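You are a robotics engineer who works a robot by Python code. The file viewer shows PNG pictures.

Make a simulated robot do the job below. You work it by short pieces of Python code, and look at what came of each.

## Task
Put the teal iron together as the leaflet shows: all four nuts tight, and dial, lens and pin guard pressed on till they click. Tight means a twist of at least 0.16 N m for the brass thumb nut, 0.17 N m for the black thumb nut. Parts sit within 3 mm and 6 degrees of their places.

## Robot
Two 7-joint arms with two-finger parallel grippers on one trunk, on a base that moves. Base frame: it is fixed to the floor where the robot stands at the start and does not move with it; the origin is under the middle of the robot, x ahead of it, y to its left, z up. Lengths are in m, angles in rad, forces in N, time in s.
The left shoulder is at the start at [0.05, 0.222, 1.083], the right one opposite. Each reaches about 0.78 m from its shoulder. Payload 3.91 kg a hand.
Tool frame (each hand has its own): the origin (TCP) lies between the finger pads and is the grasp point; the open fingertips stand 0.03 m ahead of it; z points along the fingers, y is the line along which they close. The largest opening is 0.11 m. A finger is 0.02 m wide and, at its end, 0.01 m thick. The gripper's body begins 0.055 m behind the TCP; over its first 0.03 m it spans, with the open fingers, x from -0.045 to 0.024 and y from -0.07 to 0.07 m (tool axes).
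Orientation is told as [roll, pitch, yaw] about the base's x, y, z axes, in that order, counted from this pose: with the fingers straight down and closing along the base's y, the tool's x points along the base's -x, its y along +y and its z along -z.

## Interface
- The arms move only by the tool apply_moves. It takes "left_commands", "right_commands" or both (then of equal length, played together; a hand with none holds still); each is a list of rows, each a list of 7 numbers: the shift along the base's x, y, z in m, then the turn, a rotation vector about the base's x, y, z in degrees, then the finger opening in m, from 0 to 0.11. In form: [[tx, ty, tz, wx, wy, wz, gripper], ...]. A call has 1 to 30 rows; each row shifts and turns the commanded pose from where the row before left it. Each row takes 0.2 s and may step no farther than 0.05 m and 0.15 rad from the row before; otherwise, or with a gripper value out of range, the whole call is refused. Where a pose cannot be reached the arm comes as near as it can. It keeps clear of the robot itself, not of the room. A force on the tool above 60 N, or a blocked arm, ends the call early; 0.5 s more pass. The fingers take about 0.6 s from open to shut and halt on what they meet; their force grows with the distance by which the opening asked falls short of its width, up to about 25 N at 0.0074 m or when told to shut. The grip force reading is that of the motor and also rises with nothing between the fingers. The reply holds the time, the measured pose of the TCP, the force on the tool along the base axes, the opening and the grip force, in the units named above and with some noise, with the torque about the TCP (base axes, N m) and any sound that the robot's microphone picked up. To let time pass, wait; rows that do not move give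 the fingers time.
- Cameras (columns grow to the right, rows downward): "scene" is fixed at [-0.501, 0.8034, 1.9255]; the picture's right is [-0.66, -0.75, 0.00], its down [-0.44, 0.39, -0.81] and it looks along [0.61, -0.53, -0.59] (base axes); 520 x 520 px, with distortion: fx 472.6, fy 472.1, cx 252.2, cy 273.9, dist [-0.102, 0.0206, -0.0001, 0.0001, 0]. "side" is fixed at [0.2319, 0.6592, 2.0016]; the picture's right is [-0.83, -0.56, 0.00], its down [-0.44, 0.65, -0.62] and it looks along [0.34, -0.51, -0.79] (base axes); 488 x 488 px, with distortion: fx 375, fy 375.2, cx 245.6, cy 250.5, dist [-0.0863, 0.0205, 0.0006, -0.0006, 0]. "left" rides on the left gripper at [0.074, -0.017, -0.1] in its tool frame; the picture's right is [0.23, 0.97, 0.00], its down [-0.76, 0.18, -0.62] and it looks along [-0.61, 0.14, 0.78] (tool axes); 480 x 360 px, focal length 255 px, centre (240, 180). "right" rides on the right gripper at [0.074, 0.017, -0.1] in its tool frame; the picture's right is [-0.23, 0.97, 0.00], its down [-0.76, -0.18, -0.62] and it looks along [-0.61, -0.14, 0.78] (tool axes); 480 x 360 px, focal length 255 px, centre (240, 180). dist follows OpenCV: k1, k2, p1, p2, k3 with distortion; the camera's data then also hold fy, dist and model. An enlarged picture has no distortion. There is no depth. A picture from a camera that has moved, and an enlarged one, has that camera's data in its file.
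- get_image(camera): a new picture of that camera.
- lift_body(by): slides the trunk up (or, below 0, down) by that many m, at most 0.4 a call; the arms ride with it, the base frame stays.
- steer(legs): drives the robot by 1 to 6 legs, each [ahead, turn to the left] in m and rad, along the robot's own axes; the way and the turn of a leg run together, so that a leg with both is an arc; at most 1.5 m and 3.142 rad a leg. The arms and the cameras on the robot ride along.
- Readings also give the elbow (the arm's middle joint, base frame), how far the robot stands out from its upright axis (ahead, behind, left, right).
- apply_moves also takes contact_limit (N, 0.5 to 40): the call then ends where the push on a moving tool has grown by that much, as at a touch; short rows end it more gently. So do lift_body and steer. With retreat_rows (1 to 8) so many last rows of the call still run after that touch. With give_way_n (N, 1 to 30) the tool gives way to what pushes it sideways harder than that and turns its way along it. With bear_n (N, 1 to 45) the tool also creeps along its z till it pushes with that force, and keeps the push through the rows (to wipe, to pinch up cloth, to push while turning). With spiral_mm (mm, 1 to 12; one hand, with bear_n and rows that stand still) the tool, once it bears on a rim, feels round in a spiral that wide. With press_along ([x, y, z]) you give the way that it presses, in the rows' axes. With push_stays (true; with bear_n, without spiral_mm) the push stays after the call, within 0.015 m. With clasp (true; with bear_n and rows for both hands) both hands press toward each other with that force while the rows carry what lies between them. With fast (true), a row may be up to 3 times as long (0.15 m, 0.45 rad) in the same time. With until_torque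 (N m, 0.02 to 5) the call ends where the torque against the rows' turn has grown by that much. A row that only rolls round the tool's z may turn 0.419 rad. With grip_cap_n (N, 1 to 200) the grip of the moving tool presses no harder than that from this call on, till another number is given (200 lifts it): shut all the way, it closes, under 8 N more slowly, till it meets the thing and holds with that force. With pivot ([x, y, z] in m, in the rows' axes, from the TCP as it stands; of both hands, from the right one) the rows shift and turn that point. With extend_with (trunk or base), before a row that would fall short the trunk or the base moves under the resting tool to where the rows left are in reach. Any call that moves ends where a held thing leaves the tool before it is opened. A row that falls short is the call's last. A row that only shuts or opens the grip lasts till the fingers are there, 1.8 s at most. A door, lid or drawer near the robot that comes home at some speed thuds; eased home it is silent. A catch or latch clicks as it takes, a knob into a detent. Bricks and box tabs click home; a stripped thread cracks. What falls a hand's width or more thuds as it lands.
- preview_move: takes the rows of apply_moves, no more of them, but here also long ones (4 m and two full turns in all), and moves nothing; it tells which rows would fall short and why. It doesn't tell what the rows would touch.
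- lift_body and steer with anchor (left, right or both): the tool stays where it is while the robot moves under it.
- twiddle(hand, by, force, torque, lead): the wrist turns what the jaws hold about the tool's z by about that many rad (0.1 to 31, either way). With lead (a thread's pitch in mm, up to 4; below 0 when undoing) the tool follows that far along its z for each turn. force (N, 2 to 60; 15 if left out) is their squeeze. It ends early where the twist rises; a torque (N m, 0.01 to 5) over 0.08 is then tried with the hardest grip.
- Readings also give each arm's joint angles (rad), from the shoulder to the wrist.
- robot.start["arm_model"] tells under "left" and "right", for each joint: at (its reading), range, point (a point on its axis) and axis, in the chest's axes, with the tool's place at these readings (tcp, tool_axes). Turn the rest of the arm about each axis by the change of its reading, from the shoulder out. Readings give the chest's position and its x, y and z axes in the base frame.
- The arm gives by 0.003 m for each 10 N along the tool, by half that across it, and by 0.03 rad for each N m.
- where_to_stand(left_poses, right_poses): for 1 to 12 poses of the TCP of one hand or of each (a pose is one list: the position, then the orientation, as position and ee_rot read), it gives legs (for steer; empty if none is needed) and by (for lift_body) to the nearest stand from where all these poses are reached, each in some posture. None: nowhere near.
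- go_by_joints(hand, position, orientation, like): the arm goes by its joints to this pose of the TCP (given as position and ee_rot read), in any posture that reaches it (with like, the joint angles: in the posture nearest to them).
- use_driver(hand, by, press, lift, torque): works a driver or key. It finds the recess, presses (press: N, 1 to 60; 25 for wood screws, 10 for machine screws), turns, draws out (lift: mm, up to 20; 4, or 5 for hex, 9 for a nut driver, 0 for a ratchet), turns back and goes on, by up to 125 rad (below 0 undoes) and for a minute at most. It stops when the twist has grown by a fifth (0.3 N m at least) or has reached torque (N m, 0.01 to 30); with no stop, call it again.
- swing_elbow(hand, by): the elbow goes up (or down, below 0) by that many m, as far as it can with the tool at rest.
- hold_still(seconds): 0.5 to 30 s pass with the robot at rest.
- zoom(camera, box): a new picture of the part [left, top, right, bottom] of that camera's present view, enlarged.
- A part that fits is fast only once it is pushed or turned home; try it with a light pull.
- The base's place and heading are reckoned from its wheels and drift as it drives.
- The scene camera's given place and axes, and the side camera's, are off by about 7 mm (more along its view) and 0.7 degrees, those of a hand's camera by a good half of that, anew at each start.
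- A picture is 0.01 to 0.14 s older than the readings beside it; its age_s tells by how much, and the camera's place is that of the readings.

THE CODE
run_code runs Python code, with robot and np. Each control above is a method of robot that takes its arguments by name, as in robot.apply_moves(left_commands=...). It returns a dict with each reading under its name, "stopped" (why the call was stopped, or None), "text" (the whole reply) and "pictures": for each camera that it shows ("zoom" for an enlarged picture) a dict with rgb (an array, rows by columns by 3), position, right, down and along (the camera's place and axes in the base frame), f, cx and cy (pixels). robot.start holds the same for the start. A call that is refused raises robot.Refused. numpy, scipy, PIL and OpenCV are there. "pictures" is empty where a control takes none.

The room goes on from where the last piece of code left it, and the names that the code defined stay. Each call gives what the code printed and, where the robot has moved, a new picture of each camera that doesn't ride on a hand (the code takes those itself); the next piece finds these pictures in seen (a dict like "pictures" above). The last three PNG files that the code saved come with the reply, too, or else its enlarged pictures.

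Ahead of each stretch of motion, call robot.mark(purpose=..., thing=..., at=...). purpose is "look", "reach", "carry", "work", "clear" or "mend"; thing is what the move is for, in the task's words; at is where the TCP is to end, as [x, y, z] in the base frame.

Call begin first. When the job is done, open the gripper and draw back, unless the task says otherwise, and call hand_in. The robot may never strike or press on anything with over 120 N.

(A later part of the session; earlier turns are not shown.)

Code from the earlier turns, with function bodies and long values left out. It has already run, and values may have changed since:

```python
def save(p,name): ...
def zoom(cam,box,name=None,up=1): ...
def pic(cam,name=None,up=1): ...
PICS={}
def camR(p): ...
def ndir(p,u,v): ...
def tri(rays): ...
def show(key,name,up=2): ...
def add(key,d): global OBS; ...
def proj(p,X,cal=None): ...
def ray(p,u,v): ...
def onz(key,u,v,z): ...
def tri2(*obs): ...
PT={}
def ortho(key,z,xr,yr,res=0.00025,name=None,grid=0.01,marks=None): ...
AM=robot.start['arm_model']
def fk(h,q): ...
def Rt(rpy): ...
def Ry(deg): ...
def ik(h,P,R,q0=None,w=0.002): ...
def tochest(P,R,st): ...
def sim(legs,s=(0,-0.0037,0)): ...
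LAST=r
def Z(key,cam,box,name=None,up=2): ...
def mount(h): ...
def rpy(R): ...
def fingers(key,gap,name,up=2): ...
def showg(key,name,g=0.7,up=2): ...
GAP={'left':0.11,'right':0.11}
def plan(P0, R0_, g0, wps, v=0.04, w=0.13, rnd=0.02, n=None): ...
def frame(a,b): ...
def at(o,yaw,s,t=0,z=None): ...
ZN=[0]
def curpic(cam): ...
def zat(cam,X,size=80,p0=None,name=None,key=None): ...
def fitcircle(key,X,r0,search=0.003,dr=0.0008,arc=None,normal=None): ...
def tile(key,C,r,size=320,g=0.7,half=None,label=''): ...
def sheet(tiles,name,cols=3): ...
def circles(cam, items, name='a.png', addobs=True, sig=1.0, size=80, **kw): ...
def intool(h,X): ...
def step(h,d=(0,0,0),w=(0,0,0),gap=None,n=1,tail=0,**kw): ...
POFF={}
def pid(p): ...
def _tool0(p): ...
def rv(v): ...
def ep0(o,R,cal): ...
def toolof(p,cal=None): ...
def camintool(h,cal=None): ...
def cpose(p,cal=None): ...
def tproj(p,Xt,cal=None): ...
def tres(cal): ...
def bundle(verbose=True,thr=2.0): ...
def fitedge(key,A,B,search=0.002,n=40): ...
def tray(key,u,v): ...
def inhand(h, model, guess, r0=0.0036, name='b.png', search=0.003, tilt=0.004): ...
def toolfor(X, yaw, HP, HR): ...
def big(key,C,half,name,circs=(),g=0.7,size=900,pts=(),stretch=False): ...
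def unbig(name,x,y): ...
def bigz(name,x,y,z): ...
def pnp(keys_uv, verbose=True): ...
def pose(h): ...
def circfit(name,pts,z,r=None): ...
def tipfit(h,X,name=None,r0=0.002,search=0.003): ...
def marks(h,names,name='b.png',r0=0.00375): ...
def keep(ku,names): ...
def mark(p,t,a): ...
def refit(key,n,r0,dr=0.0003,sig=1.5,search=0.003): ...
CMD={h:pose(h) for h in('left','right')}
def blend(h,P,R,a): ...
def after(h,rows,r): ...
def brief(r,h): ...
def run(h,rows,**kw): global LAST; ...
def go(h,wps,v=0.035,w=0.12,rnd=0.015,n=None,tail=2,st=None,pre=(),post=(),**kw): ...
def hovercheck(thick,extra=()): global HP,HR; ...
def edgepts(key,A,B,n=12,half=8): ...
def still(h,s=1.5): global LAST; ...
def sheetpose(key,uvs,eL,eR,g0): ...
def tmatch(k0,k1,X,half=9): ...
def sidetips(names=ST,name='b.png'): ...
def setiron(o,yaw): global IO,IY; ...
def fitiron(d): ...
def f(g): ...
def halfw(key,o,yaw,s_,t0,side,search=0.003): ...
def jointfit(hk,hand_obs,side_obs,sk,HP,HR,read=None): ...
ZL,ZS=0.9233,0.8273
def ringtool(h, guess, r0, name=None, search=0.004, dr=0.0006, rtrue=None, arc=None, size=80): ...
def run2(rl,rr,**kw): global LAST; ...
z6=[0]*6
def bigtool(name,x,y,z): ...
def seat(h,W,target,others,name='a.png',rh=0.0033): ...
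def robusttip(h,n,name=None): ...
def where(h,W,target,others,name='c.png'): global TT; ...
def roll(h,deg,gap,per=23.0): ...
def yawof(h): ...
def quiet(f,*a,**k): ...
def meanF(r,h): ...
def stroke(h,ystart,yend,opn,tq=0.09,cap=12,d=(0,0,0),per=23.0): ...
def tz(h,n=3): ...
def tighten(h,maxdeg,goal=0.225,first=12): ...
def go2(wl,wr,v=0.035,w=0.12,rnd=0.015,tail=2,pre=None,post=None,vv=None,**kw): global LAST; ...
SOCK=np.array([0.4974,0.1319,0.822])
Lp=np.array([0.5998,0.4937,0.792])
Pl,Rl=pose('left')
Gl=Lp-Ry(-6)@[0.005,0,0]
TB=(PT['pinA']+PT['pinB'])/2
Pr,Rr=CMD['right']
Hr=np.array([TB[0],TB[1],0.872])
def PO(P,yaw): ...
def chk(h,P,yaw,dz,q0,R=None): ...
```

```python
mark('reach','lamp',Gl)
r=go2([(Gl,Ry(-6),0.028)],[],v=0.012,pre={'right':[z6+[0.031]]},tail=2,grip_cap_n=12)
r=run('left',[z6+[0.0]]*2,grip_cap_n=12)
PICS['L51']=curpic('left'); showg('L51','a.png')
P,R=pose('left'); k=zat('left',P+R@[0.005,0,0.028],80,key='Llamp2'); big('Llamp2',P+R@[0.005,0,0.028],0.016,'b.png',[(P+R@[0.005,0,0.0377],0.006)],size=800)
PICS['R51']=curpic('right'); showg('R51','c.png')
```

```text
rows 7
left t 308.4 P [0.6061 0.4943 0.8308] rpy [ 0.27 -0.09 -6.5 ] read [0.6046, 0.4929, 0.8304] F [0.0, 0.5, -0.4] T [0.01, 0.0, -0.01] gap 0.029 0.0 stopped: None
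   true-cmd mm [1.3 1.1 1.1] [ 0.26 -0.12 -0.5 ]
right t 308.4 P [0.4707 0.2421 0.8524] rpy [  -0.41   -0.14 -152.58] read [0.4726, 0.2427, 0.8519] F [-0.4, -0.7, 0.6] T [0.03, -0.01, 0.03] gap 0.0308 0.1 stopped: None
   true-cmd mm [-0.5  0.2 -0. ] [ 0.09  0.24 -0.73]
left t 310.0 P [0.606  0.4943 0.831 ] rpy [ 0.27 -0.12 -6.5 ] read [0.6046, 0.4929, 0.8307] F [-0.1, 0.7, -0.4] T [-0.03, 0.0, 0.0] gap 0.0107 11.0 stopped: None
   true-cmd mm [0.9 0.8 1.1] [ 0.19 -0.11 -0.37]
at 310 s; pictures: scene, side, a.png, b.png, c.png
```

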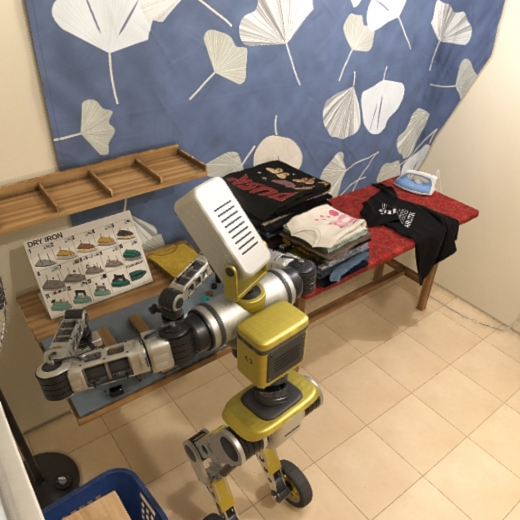

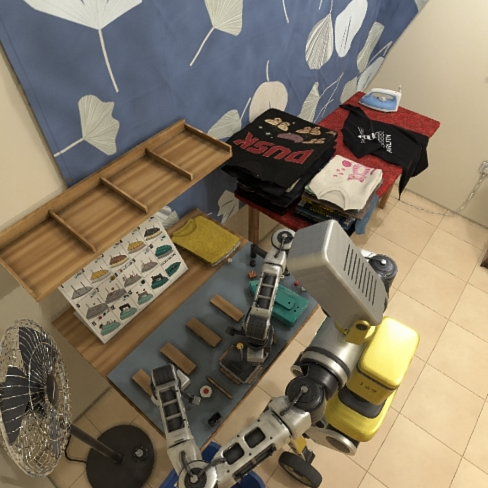

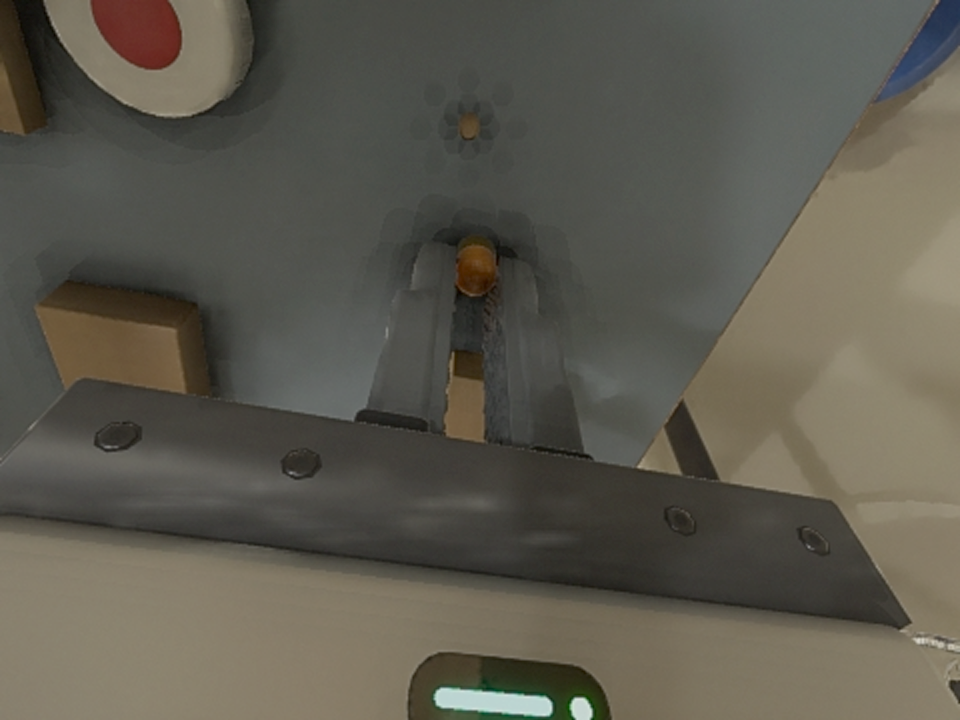

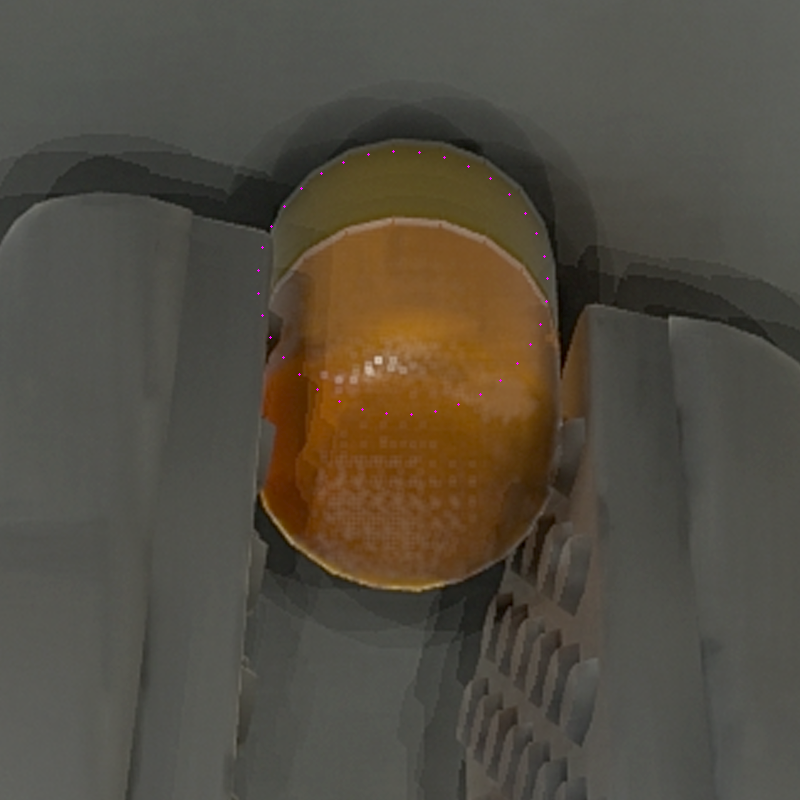

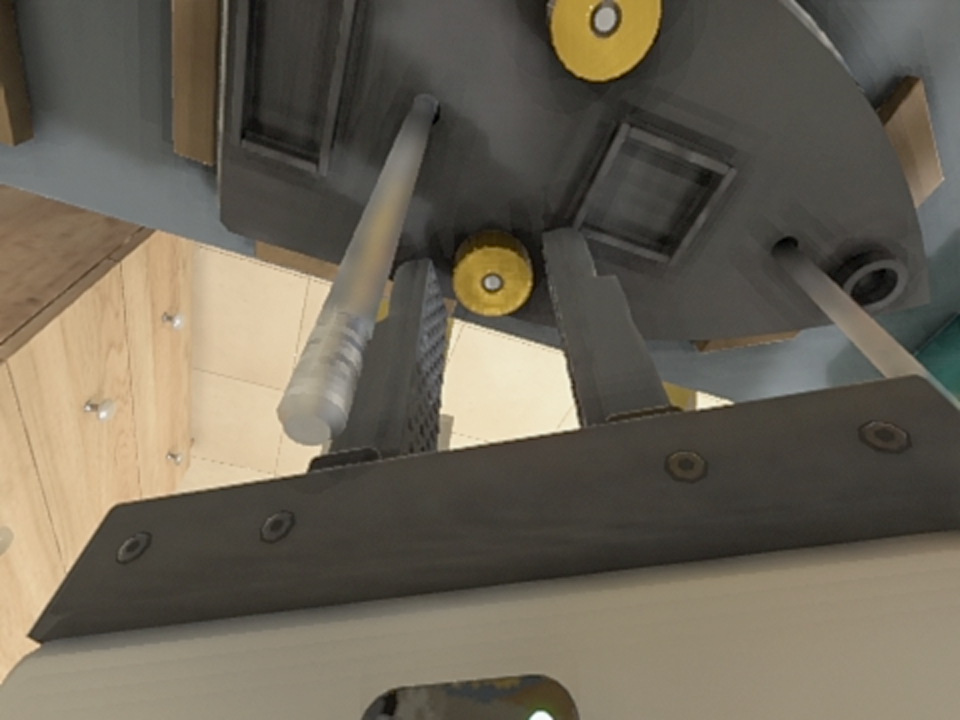

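```python
P,R=toolof(PICS['Llamp2'])
# base arc (camera side)
a0=np.degrees(np.arctan2(R[1,0],R[0,0]))
C,r_,s=fitcircle('Llamp2',P+R@[0.0055,0,0.0385],0.006,search=0.002,dr=0.0001,arc=(a0-70,a0+70)); LW=(C-P)@R; print('lamp base in tool',LW*1000,r_,s)
Tl=np.array([SOCK[0],SOCK[1],0.828])-Ry(-80)@LW; print(Tl)
mark('carry','lamp (left hand); right hand reaches for the terminal block',Tl)
r=robot.lift_body(by=0.12); LAST=r; print(r['stopped'],r['chest position'] if 'chest position' in r else '',r['left_position'],r['right_position'])
for h in('left','right'): CMD[h]=(pose(h)[0],CMD[h][1])
print(CMD['left'][0],CMD['right'][0])
r=go2([([0.575,0.38,0.978],Ry(-30),0),([0.505,0.15,0.978],Ry(-78),0),([Tl[0],Tl[1]-0.003,0.968],Ry(-80),0),([Tl[0],Tl[1]-0.002,0.885],None,0),(Tl,None,0)],
      [([0.50,0.10,0.98],Ry(178),0.04),([0.482,-0.05,0.91],Ry(140),0.052),(Hr+[0,0,0.006],Ry(128.7),0.054),(Hr-[0,0,0.002],Ry(128.7),0.054)],v=0.04,w=0.14,vv={'left':0.034})
PICS['R52']=curpic('right'); showg('R52','a.png'); PICS['L52']=curpic('left'); showg('L52','b.png')
```

```text
lamp base in tool [ 5.1914  0.2079 38.5016] 0.006016953064888463 5.9608525229445855
[0.4981 0.1268 0.8665]
None [0.2071, 0.1411, 1.2143] [0.6043, 0.4922, 0.948] [0.4729, 0.2428, 0.9712]
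[0.6059 0.4927 0.9482] [0.4707 0.2433 0.9717]
rows 19
left t 316.1 P [0.4987 0.1243 0.8676] rpy [ -0.28  -0.06 -80.05] read [0.4981, 0.1245, 0.8677] F [-0.5, 0.6, -0.2] T [-0.03, 0.01, 0.0] gap 0.0105 10.9 stopped: None
   true-cmd mm [ 0.6 -2.5  1.1] [-0.11  0.27 -0.05]
right t 316.1 P [ 0.4648 -0.1028  0.8712] rpy [ -0.07   0.13 128.81] read [0.4659, -0.1013, 0.8708] F [-0.3, 0.0, 0.7] T [0.01, -0.02, -0.01] gap 0.0537 0.1 stopped: None
   true-cmd mm [-0.6  1.8  1.2] [-0.06 -0.14  0.11]
at 316 s; pictures: scene, side, a.png, b.png
```

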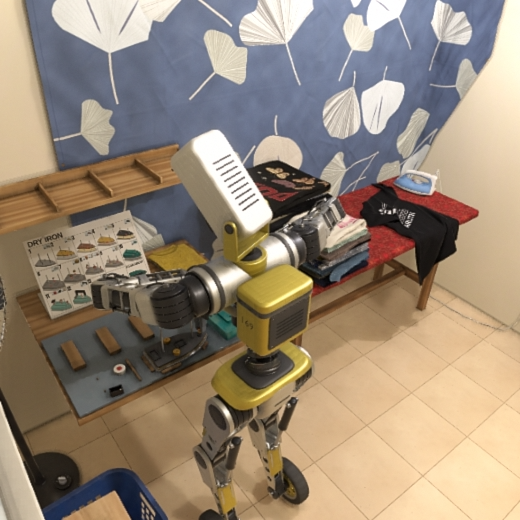

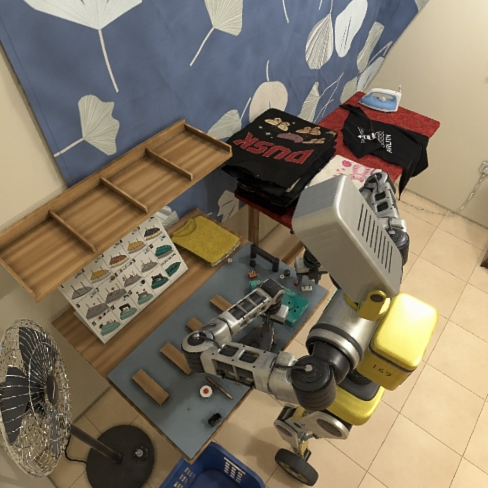

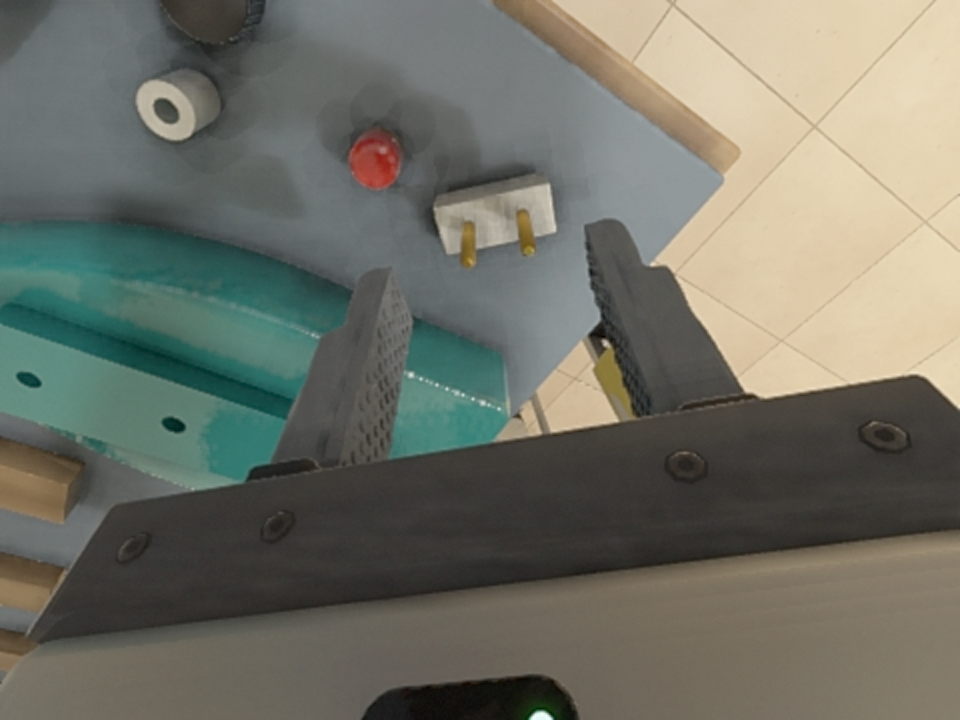

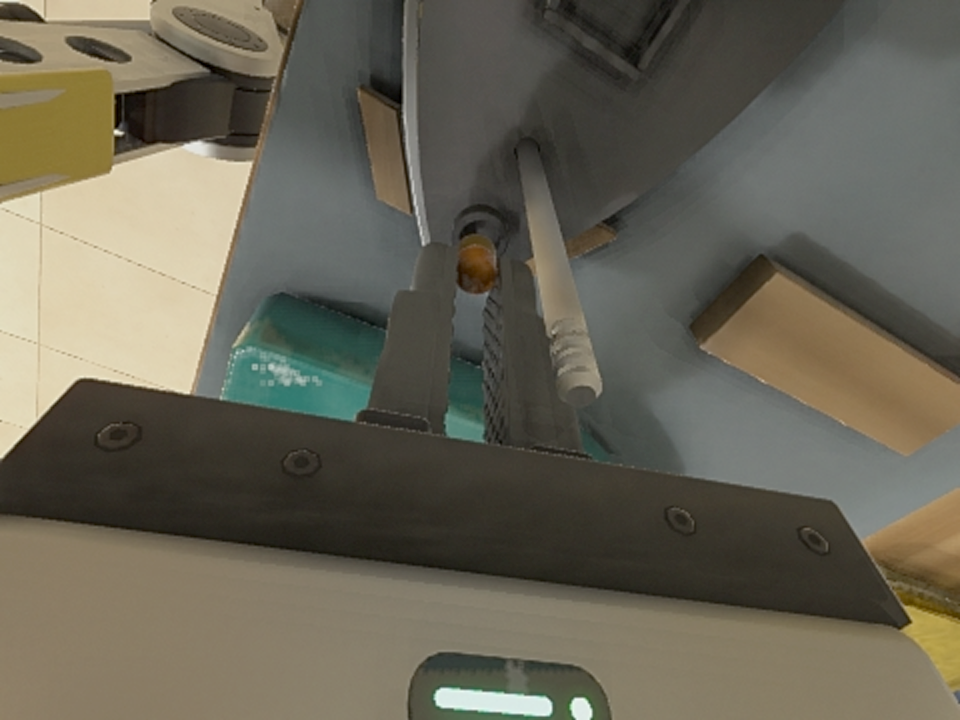

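```python
TT=[]; ob=[robusttip('left','stF')]
k=zat('left',SOCK+[0,0,0.003],80,key='Lsock'); P,R=toolof(PICS[k]); a0=np.degrees(np.arctan2(R[1,0],R[0,0]))
Co,ro,s=fitcircle(k,SOCK,0.009,search=0.003,dr=0.0001,arc=(a0-100,a0+100)); print('outer',Co,ro,s)
Ci,ri,s=fitcircle(k,Co,0.0064,search=0.001,dr=0.0001,arc=(a0-75,a0+75)); print('inner',Ci,ri,s)
Cb,rb,s=fitcircle(k,P+R@LW,0.006,search=0.001,dr=0.0001,arc=(a0-70,a0+70)); print('base',Cb,rb,s,(Cb-P)@R*1000)
big(k,SOCK+[0,0,0.004],0.016,'a.png',[(Co,ro),(Ci,ri),(Cb,rb)],size=800,stretch=True)
P,R=pnp(ob+[(k,*proj(PICS[k],Ci)[0],SOCK,2.0)]); print(P,rpy(R),'lamp - socket',(P+R@LW-SOCK)*1000)
k=zat('right',[TB[0],TB[1],0.81],100,key='Rtb'); showg('Rtb','b.png',0.9)
ortho('Rtb',0.802,(0.44,0.495),(-0.135,-0.075),0.00007,'c.png',0.01)
```

```text
outer [0.4974 0.1333 0.822 ] 0.0088 3.7626679501343805
inner [0.4985 0.1338 0.822 ] 0.0062 3.0492213512973056
base [0.4977 0.1295 0.8291] 0.006026622350374311 7.503215617237413 [ 5.2971  0.1717 38.5017]
pose offset [-0.58 -1.14 -1.31 -8.7   2.18 -0.36] res [ 0.9 -1.4 -2.8  3.5]
[0.4981 0.1232 0.8663] [ -0.4928  -0.5291 -80.071 ] lamp - socket [-0.2859 -4.0078  5.7335]
at 316 s; pictures: a.png, b.png, c.png
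```

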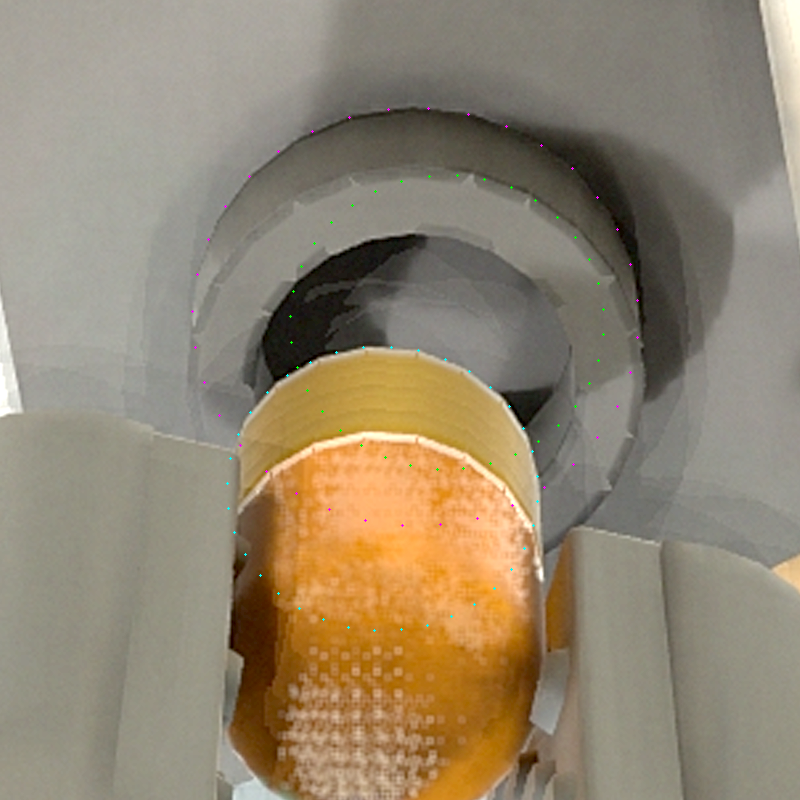

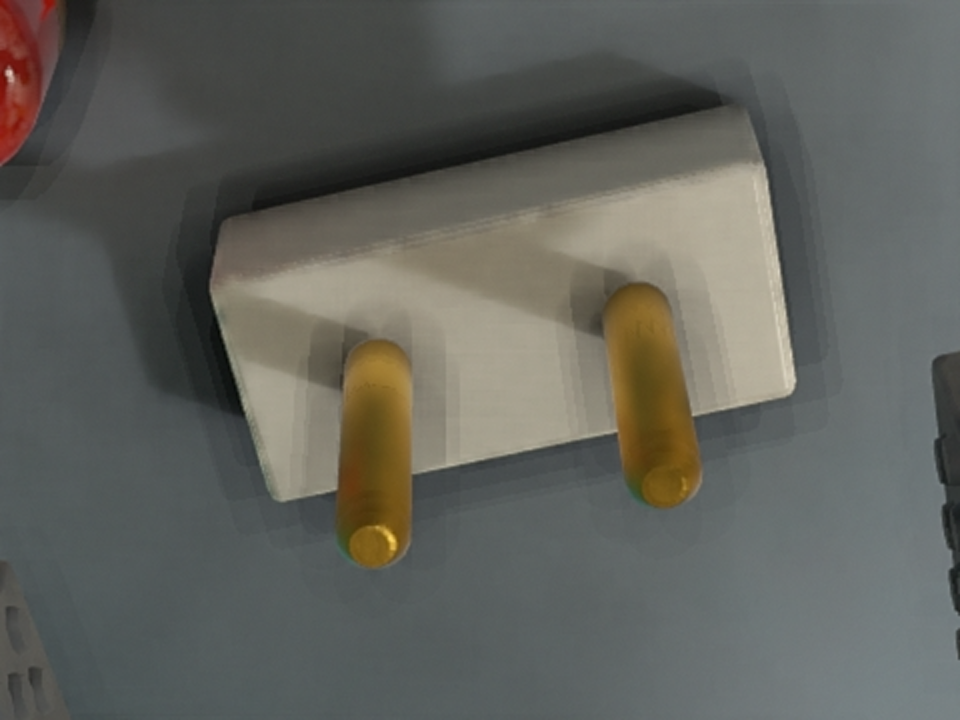

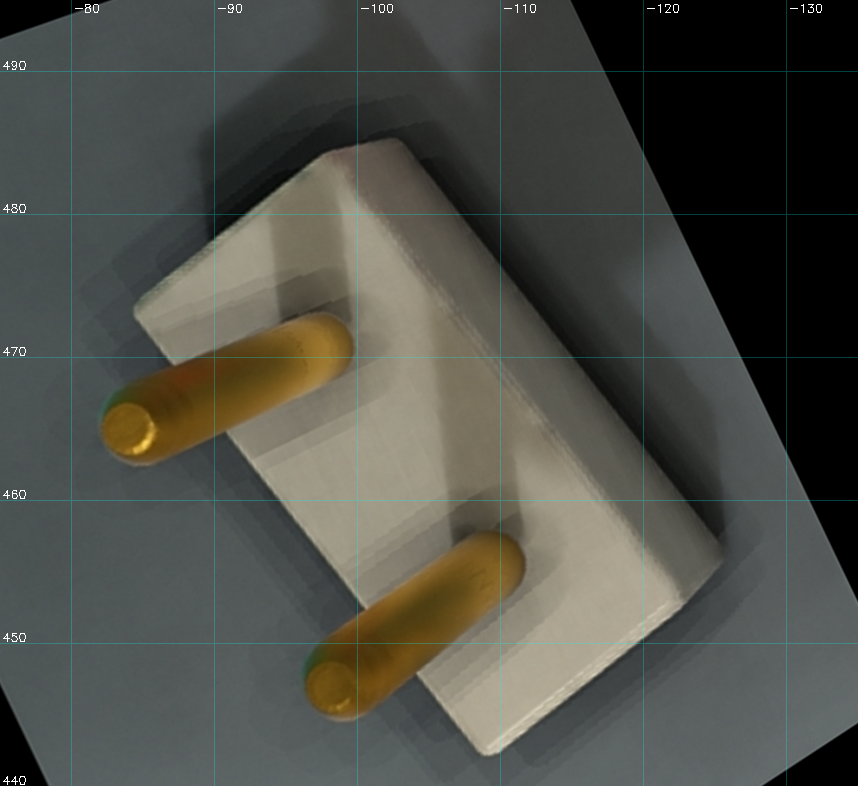

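```python
k='Lsock'; POFF.pop(PICS[k]['_id'],None); P,R=toolof(PICS[k])
Cf,rf,s=fitcircle(k,[SOCK[0],SOCK[1],0.8163],0.0091,search=0.002,dr=0.0003,arc=(a0-80,a0+80)); print('foot',Cf,rf,s)
Co,ro,s=fitcircle(k,[Cf[0],Cf[1],0.822],0.009,search=0.0006,dr=0.0003,arc=(a0-130,a0+130)); print('outer',Co,ro,s)
Ci,ri,s=fitcircle(k,Co,0.0064,search=0.0005,dr=0.0002,arc=(a0-110,a0+110)); print('inner',Ci,ri,s)
Cb=P+R@LW
big(k,SOCK+[0,0,0.004],0.016,'a.png',[(Cf,rf),(Co,ro),(Ci,ri),(Cb,0.006)],size=800,stretch=True)
print('tip seen at',onz(ob[0][0],ob[0][1]*2,ob[0][2]*2,ZL),PT['stF'])
P,R=pnp(ob+[(k,*proj(PICS[k],Co)[0],SOCK,2.0)]); print(P,rpy(R),'lamp - socket',(P+R@LW-SOCK)*1000)
for z in (0.802,0.804,0.806):
    cs=np.array([onz('Rtb',u,v,z) for u,v in [(209,288),(764,158),(797,393),(276,503)]]); print(z,cs.mean(0),[(round(np.linalg.norm(cs[(i+1)%4]-cs[i])*1000,1),round(np.degrees(np.arctan2(*(cs[(i+1)%4]-cs[i])[1::-1])),1)) for i in range(4)])
print(onz('Rtb',224,218,0.792),onz('Rtb',745,102,0.792),onz('Rtb',209,288,0.804),onz('Rtb',764,158,0.804))
for z in (0.826,0.830,0.834): print(onz('Rtb',372,545,z),onz('Rtb',665,487,z))
print(onz('Rtb',378,370,0.804),onz('Rtb',637,312,0.804))
```

```text
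foot [0.4984 0.1309 0.8163] 0.009119058695255556 4.1591547420578445
outer [0.4985 0.1309 0.822 ] 0.008727207850177384 3.4431983560647947
inner [0.4985 0.1307 0.822 ] 0.006526999739036583 4.716983728838236
tip seen at [0.5008 0.1603 0.9233] [0.4994 0.1611 0.9233]
pose offset [-1.04  0.47 -0.59  1.59 -1.01  0.43] res [-0.4  0.1  0.6 -0.8]
[0.4976 0.1248 0.867 ] [ -0.2109   0.0203 -80.0266] lamp - socket [-0.6227 -1.9958  6.5027]
0.802 [ 0.4631 -0.1035  0.802 ] [(np.float64(40.5), np.float64(-141.0)), (np.float64(18.0), np.float64(128.2)), (np.float64(40.2), np.float64(38.5)), (np.float64(17.6), np.float64(-50.7))]
0.804 [ 0.4635 -0.1043  0.804 ] [(np.float64(40.0), np.float64(-141.0)), (np.float64(17.8), np.float64(128.2)), (np.float64(39.7), np.float64(38.5)), (np.float64(17.4), np.float64(-50.7))]
0.806 [ 0.464 -0.105  0.806] [(np.float64(39.5), np.float64(-141.0)), (np.float64(17.6), np.float64(128.2)), (np.float64(39.2), np.float64(38.5)), (np.float64(17.2), np.float64(-50.7))]
[ 0.4845 -0.0992  0.792 ] [ 0.4535 -0.1236  0.792 ] [ 0.4846 -0.0986  0.804 ] [ 0.4535 -0.1237  0.804 ]
[ 0.4701 -0.0958  0.826 ] [ 0.4545 -0.1079  0.826 ]
[ 0.4709 -0.0978  0.83  ] [ 0.4557 -0.1096  0.83  ]
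[ 0.4717 -0.0997  0.834 ] [ 0.457  -0.1112  0.834 ]
[ 0.4711 -0.0981  0.804 ] [ 0.4561 -0.1102  0.804 ]
at 316 s; pictures: a.png
```

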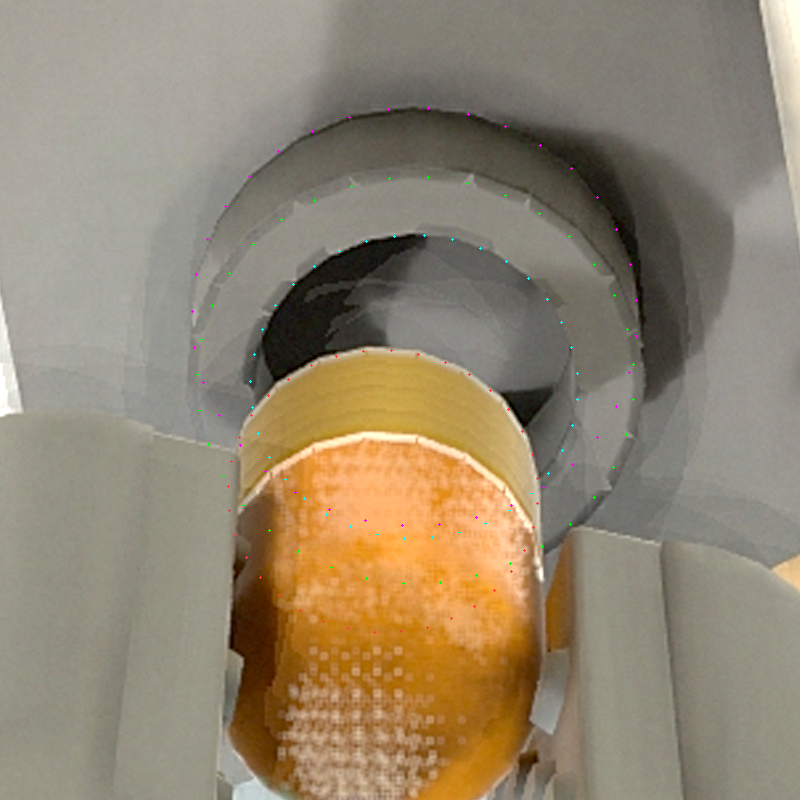

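```python
TBc=np.array([0.4635,-0.1042,0.792]); Gr=TBc-Ry(128.8)@[0.003,0,0]; Gr[2]=0.8278
Pr,Rr=toolof(PICS['Rtb']); CMD['right']=(Pr,CMD['right'][1])
Pl=CMD['left'][0]
mark('carry','lamp (left hand); right hand reaches for the terminal block',Pl+[0.0007,0.0018,-0.005])
r=go2([(Pl+[0.0007,0.0018,-0.002],None,0),(Pl+[0.0007,0.0018,-0.005],None,0)],[(Gr+[0,0,0.02],Ry(128.8),0.054),(Gr,Ry(128.8),0.054)],v=0.012,vv={'left':0.002},rnd=0.001)
def sockcheck(name='a.png'):
    global TT; TT=[]; ob=[robusttip('left','stF')]
    k=zat('left',SOCK+[0,0,0.003],80); P,R=toolof(PICS[k]); a0=np.degrees(np.arctan2(R[1,0],R[0,0]))
    Cf,rf,s=fitcircle(k,[SOCK[0],SOCK[1],0.8163],0.0091,search=0.002,dr=0.00005,arc=(a0-80,a0+80)); print('foot',Cf,rf,s)
    Cb,rb,s=fitcircle(k,P+R@LW,0.006,search=0.0006,dr=0.00005,arc=(a0-70,a0+70)); print('base',Cb,(Cb-P)@R*1000)
    big(k,SOCK+[0,0,0.003],0.016,name,[(Cf,rf),([Cf[0],Cf[1],0.822],0.0065),(Cb,0.006)],size=800,stretch=True)
    P,R=pnp(ob+[(k,*proj(PICS[k],Cf)[0],np.array([SOCK[0],SOCK[1],0.8163]),2.0)]); print(P,rpy(R),'lamp - socket',(P+R@LW-SOCK)*1000,'direct',(Cb-Cf)*1000)
sockcheck()
PICS['R53']=curpic('right'); showg('R53','b.png')
```

```text
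rows 8
left t 317.8 P [0.4982 0.1285 0.8638] rpy [ -0.36   0.04 -80.08] read [0.4975, 0.1282, 0.8627] F [0.2, -0.5, 0.1] T [0.01, -0.02, -0.01] gap 0.0105 10.6 stopped: None
   true-cmd mm [-0.8  0.6  2.1] [ 0.    0.29 -0.07]
right t 317.8 P [ 0.4637 -0.103   0.827 ] rpy [ -0.15   0.17 128.8 ] read [0.4647, -0.1037, 0.8268] F [0.7, 0.7, 0.0] T [0.0, 0.0, 0.02] gap 0.0537 0.0 stopped: None
   true-cmd mm [ 2.1 -1.2 -0.8] [-0.04 -0.22  0.  ]
foot [0.4972 0.1314 0.8163] 0.009076300533418008 3.9904913325622036
base [0.4972 0.1338 0.8253] [ 5.3037  0.1771 38.5019]
pose offset [ -1.78  -2.52  -0.5   18.58 -14.22   3.77] res [-4.1  2.2  9.3 -5.2]
[0.4964 0.126  0.8633] [  0.6323   0.9421 -79.8542] lamp - socket [-1.4182 -0.0551  2.9383] direct [-0.0461  2.3143  9.05  ]
at 318 s; pictures: scene, side, a.png, b.png
```

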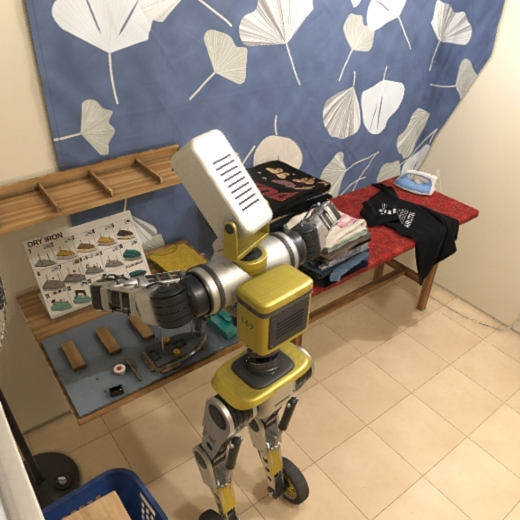

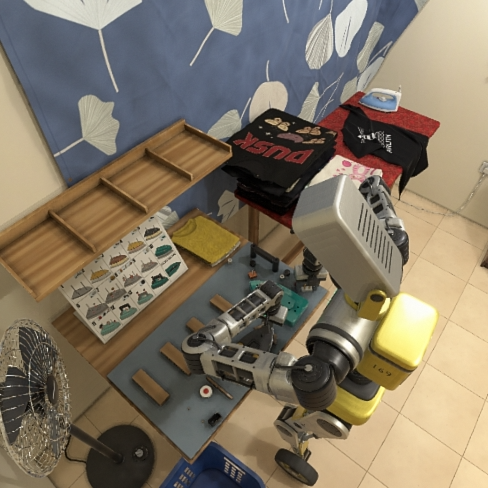

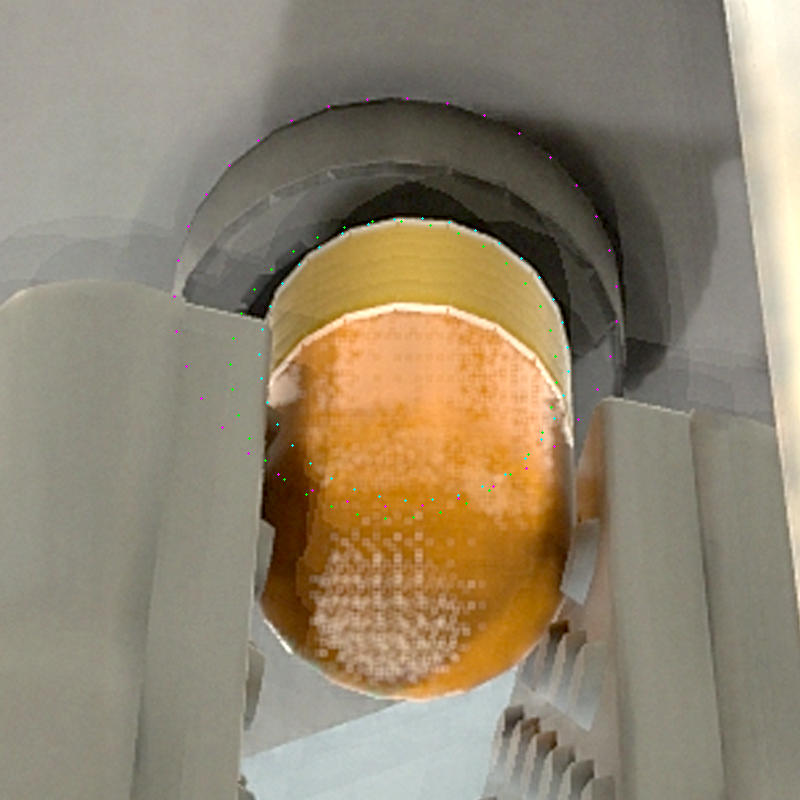

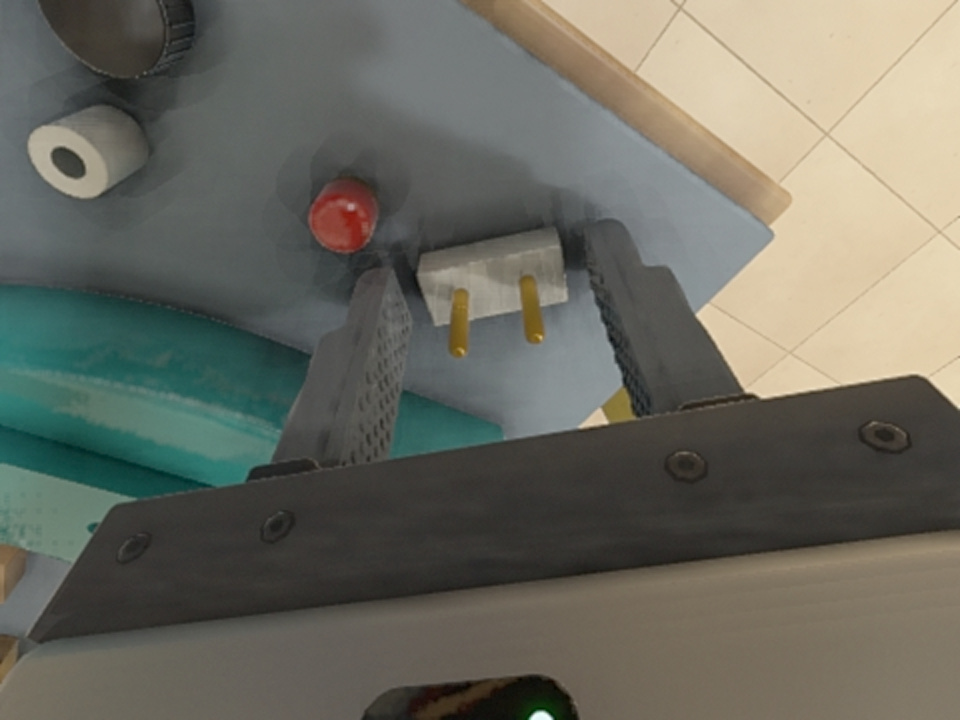

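```python
POFF.pop(PICS['z%d'%ZN[0]]['_id'],None)
k=zat('left',PT['stF'],80); big(k,PT['stF'],0.008,'a.png',[(PT['stF'],0.002)],size=600,stretch=True); kt=k
sheet(TT,'b.png',1)
```

```text
at 318 s; pictures: a.png, b.png
```

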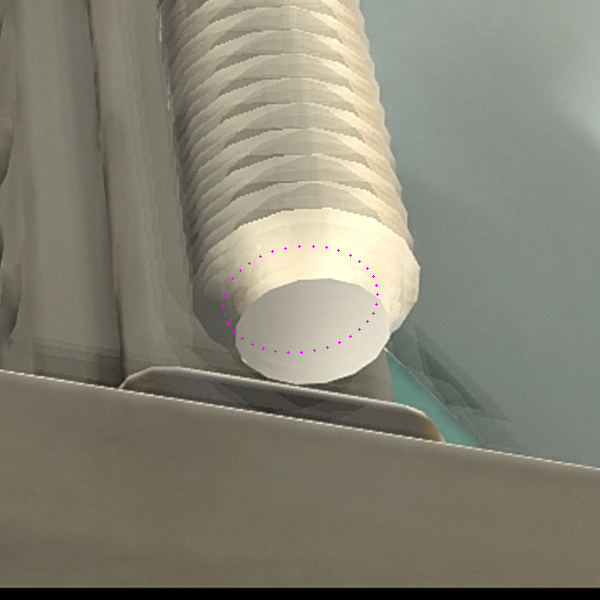

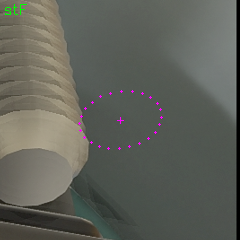

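```python
kk,u,v=unbig('a.png',312,331)
k=zat('left',SOCK+[0,0,0.003],80); P,R=toolof(PICS[k]); a0=np.degrees(np.arctan2(R[1,0],R[0,0]))
Cf,rf,s=fitcircle(k,[SOCK[0],SOCK[1],0.8163],0.0091,search=0.002,dr=0.00005,arc=(a0-80,a0+80)); 
k3=zat('left',[0.49,0.192,0.82],80)
P,R=pnp([(kk,u,v,PT['stF'],2.0),(k,*proj(PICS[k],Cf)[0],np.array([SOCK[0],SOCK[1],0.8163]),2.0)]); LW=np.array([0.0053,0.0002,0.0385]); print(P,rpy(R),'lamp - socket',(P+R@LW-SOCK)*1000)
print([robot.hold_still is None])
```

```text
pose offset [ 0.   -0.04 -1.03 -0.1  -2.18  0.59] res [-0.4 -0.2  1.1  0.3]
[0.4982 0.1285 0.8628] [ -0.2333   0.0089 -80.0445] lamp - socket [-0.1028  1.8166  2.3151]
[False]
at 318 s; pictures: 1128_zoom.png, 1130_zoom.png
```

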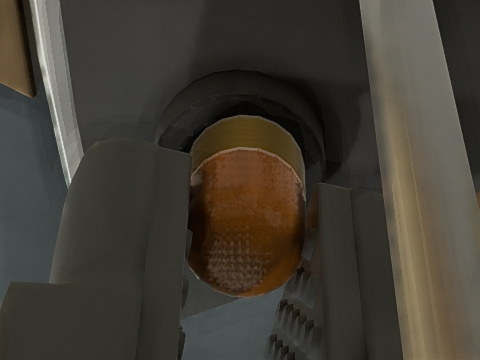

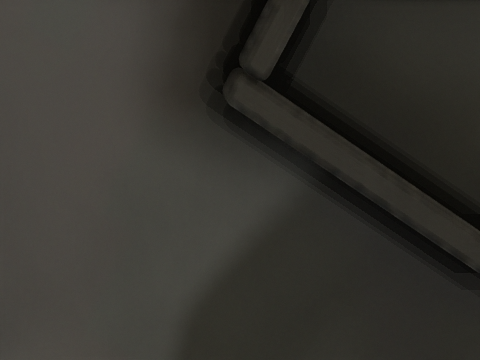

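```python
r=run2([[0.0001,-0.0010,-0.0003,0,0,0,0],[0,-0.0007,-0.0007,0,0,0,0],z6+[0],z6+[0],z6+[0]],[z6+[0.046],z6+[0.04],z6+[0.0],z6+[0.0],z6+[0.0]],grip_cap_n=15)
def tipnear(h,X,search=0.0015):
    k=zat(h,X); C,r_,s=fitcircle(k,X,0.002,search=search,dr=0.00003); TT.append(tile(k,C,r_,half=0.005,size=240)); return (k,*proj(PICS[k],C)[0],np.array(X),2.0)
def sockcheck(name='a.png'):
    global TT; TT=[]; ob=[tipnear('left',PT['stF'])]; sheet(TT,'c.png',1)
    k=zat('left',SOCK+[0,0,0.003],80); P,R=toolof(PICS[k]); a0=np.degrees(np.arctan2(R[1,0],R[0,0]))
    Cf,rf,s=fitcircle(k,[SOCK[0],SOCK[1],0.8163],0.0091,search=0.002,dr=0.00005,arc=(a0-80,a0+80)); print('foot',Cf,rf,s)
    Cb,rb,s=fitcircle(k,P+R@LW,0.006,search=0.0006,dr=0.00005,arc=(a0-70,a0+70)); print('base',Cb,(Cb-P)@R*1000)
    big(k,SOCK+[0,0,0.003],0.016,name,[(Cf,rf),([Cf[0],Cf[1],0.822],0.0065),(Cb,0.006)],size=800,stretch=True)
    P,R=pnp(ob+[(k,*proj(PICS[k],Cf)[0],np.array([SOCK[0],SOCK[1],0.8163]),2.0)]); print(P,rpy(R),'lamp - socket',(P+R@LW-SOCK)*1000,'direct',(Cb-Cf)*1000)
sockcheck()
P,R=pose('right'); k=zat('right',P+R@[0.003,0,0.02],120,key='Rtb2'); showg('Rtb2','b.png',0.9)
```

```text
left t 319.3 P [0.498  0.1261 0.8623] rpy [ -0.11   0.12 -80.13] read [0.4975, 0.1282, 0.8627] F [0.5, -0.2, -0.4] T [-0.03, -0.03, 0.02] gap 0.0105 13.8 stopped: None
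   true-cmd mm [-0.8 -0.3  1. ] [ 0.12 -0.01 -0.1 ]
right t 319.3 P [ 0.4636 -0.1029  0.827 ] rpy [ -0.15   0.16 128.81] read [0.4647, -0.1036, 0.8269] F [0.6, 0.1, 0.2] T [0.01, 0.0, 0.0] gap 0.0391 14.7 stopped: None
   true-cmd mm [ 1.5 -0.8 -0.6] [-0.02 -0.16  0.01]
foot [0.497  0.1308 0.8163] 0.009125019160864108 3.8859565852204327
base [0.4972 0.1313 0.8238] [ 5.2008  0.2118 38.4998]
pose offset [ 0.32  0.68 -0.69  0.53 -1.26  0.29] res [-0.2 -0.1  0.8 -0.2]
[0.4983 0.1268 0.8616] [ -0.0313   0.1342 -80.1132] lamp - socket [0.177  0.2357 1.1448] direct [0.2397 0.5637 7.5281]
at 319 s; pictures: scene, side, c.png, a.png, b.png
```

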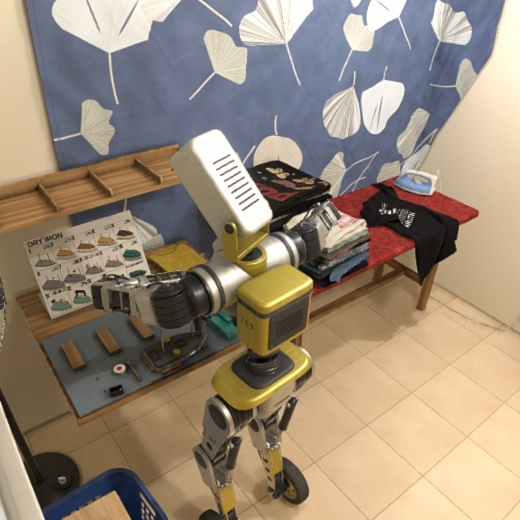

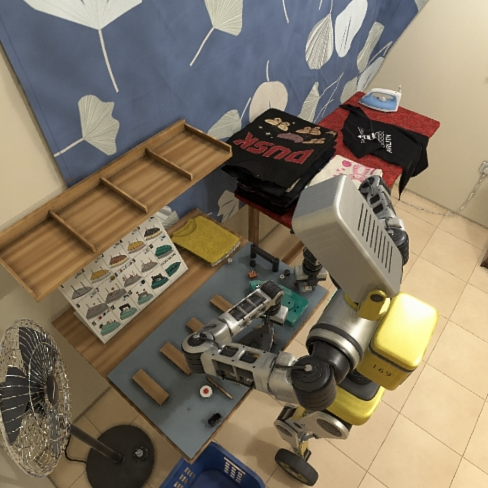

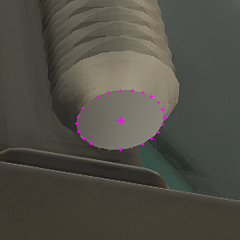

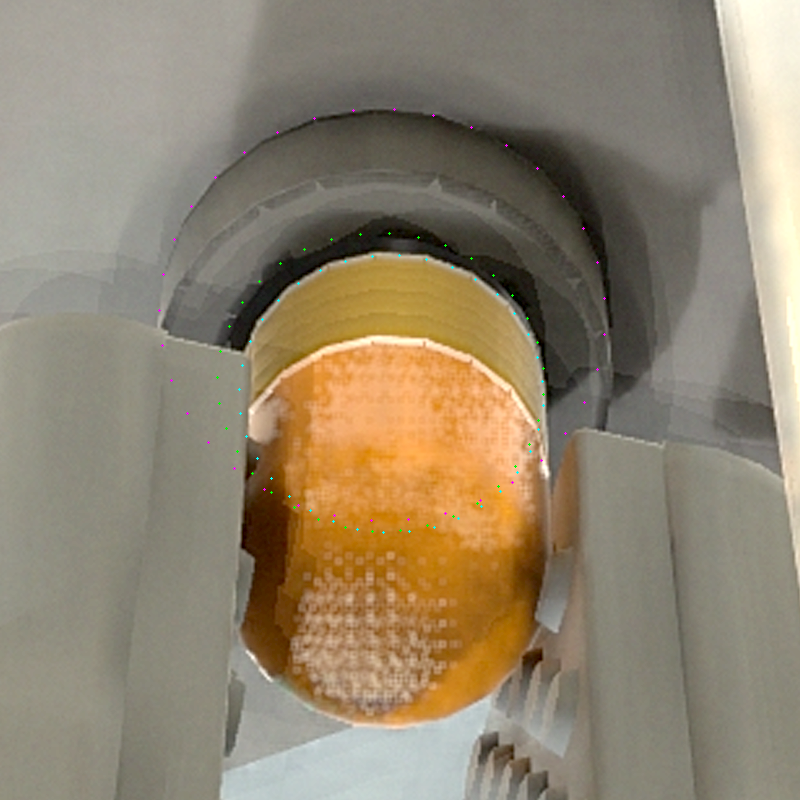

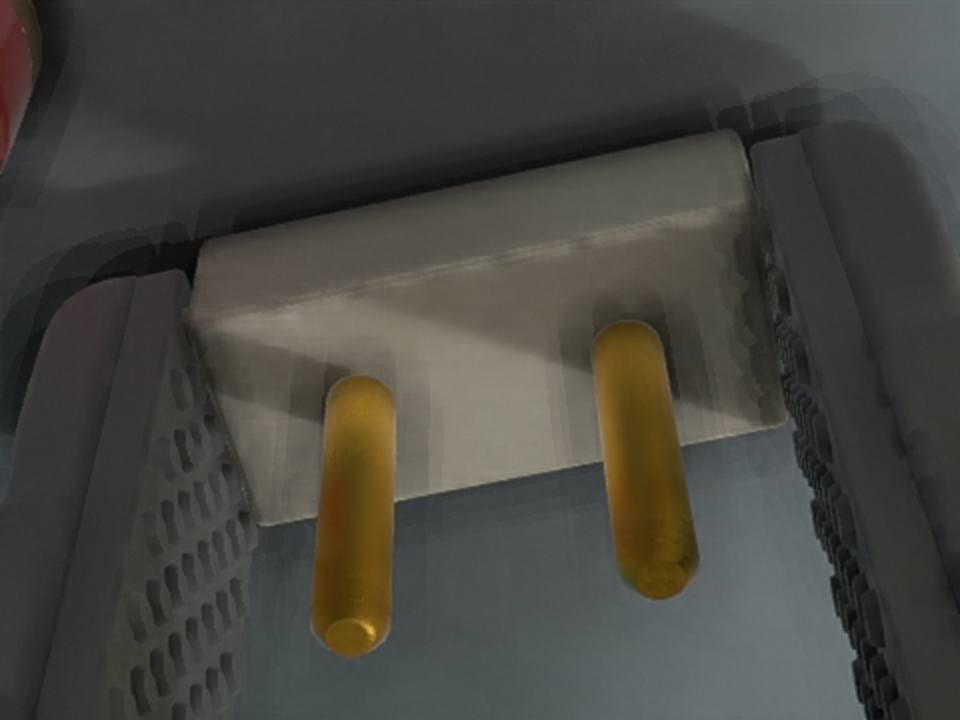

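```python
mark('carry','lamp',[0.4982,0.1266,0.8548])
r=run('left',[[-0.0001,-0.0002,-0.001,0,0,0,0]]+[[0,0,-0.002,0,0,0,0]]*2+[[0,0,-0.001,0,0,0,0]]*4,contact_limit=4)
sockcheck()
```

```text
left t 320.9 P [0.4987 0.1252 0.8544] rpy [ -0.14  -0.05 -80.06] read [0.4987, 0.126, 0.8539] F [-0.1, -0.9, 2.6] T [0.01, 0.02, 0.0] gap 0.0105 13.4 stopped: None
   true-cmd mm [ 0.2 -1.   1.9] [-0.08 -0.01 -0.01]
foot [0.4975 0.1304 0.8163] 0.009192104897002371 3.603306099046592
base [0.4978 0.1306 0.8159] [ 5.5324  0.1893 38.4998]
pose offset [-0.14  0.83 -0.91  1.49 -1.87  0.5 ] res [-0.4  0.   1.2 -0.6]
[0.4986 0.126  0.8535] [ -0.0156   0.0144 -80.032 ] lamp - socket [ 0.4199 -0.6569 -6.982 ] direct [ 0.3613  0.2138 -0.3798]
at 321 s; pictures: scene, side, c.png, a.png
```

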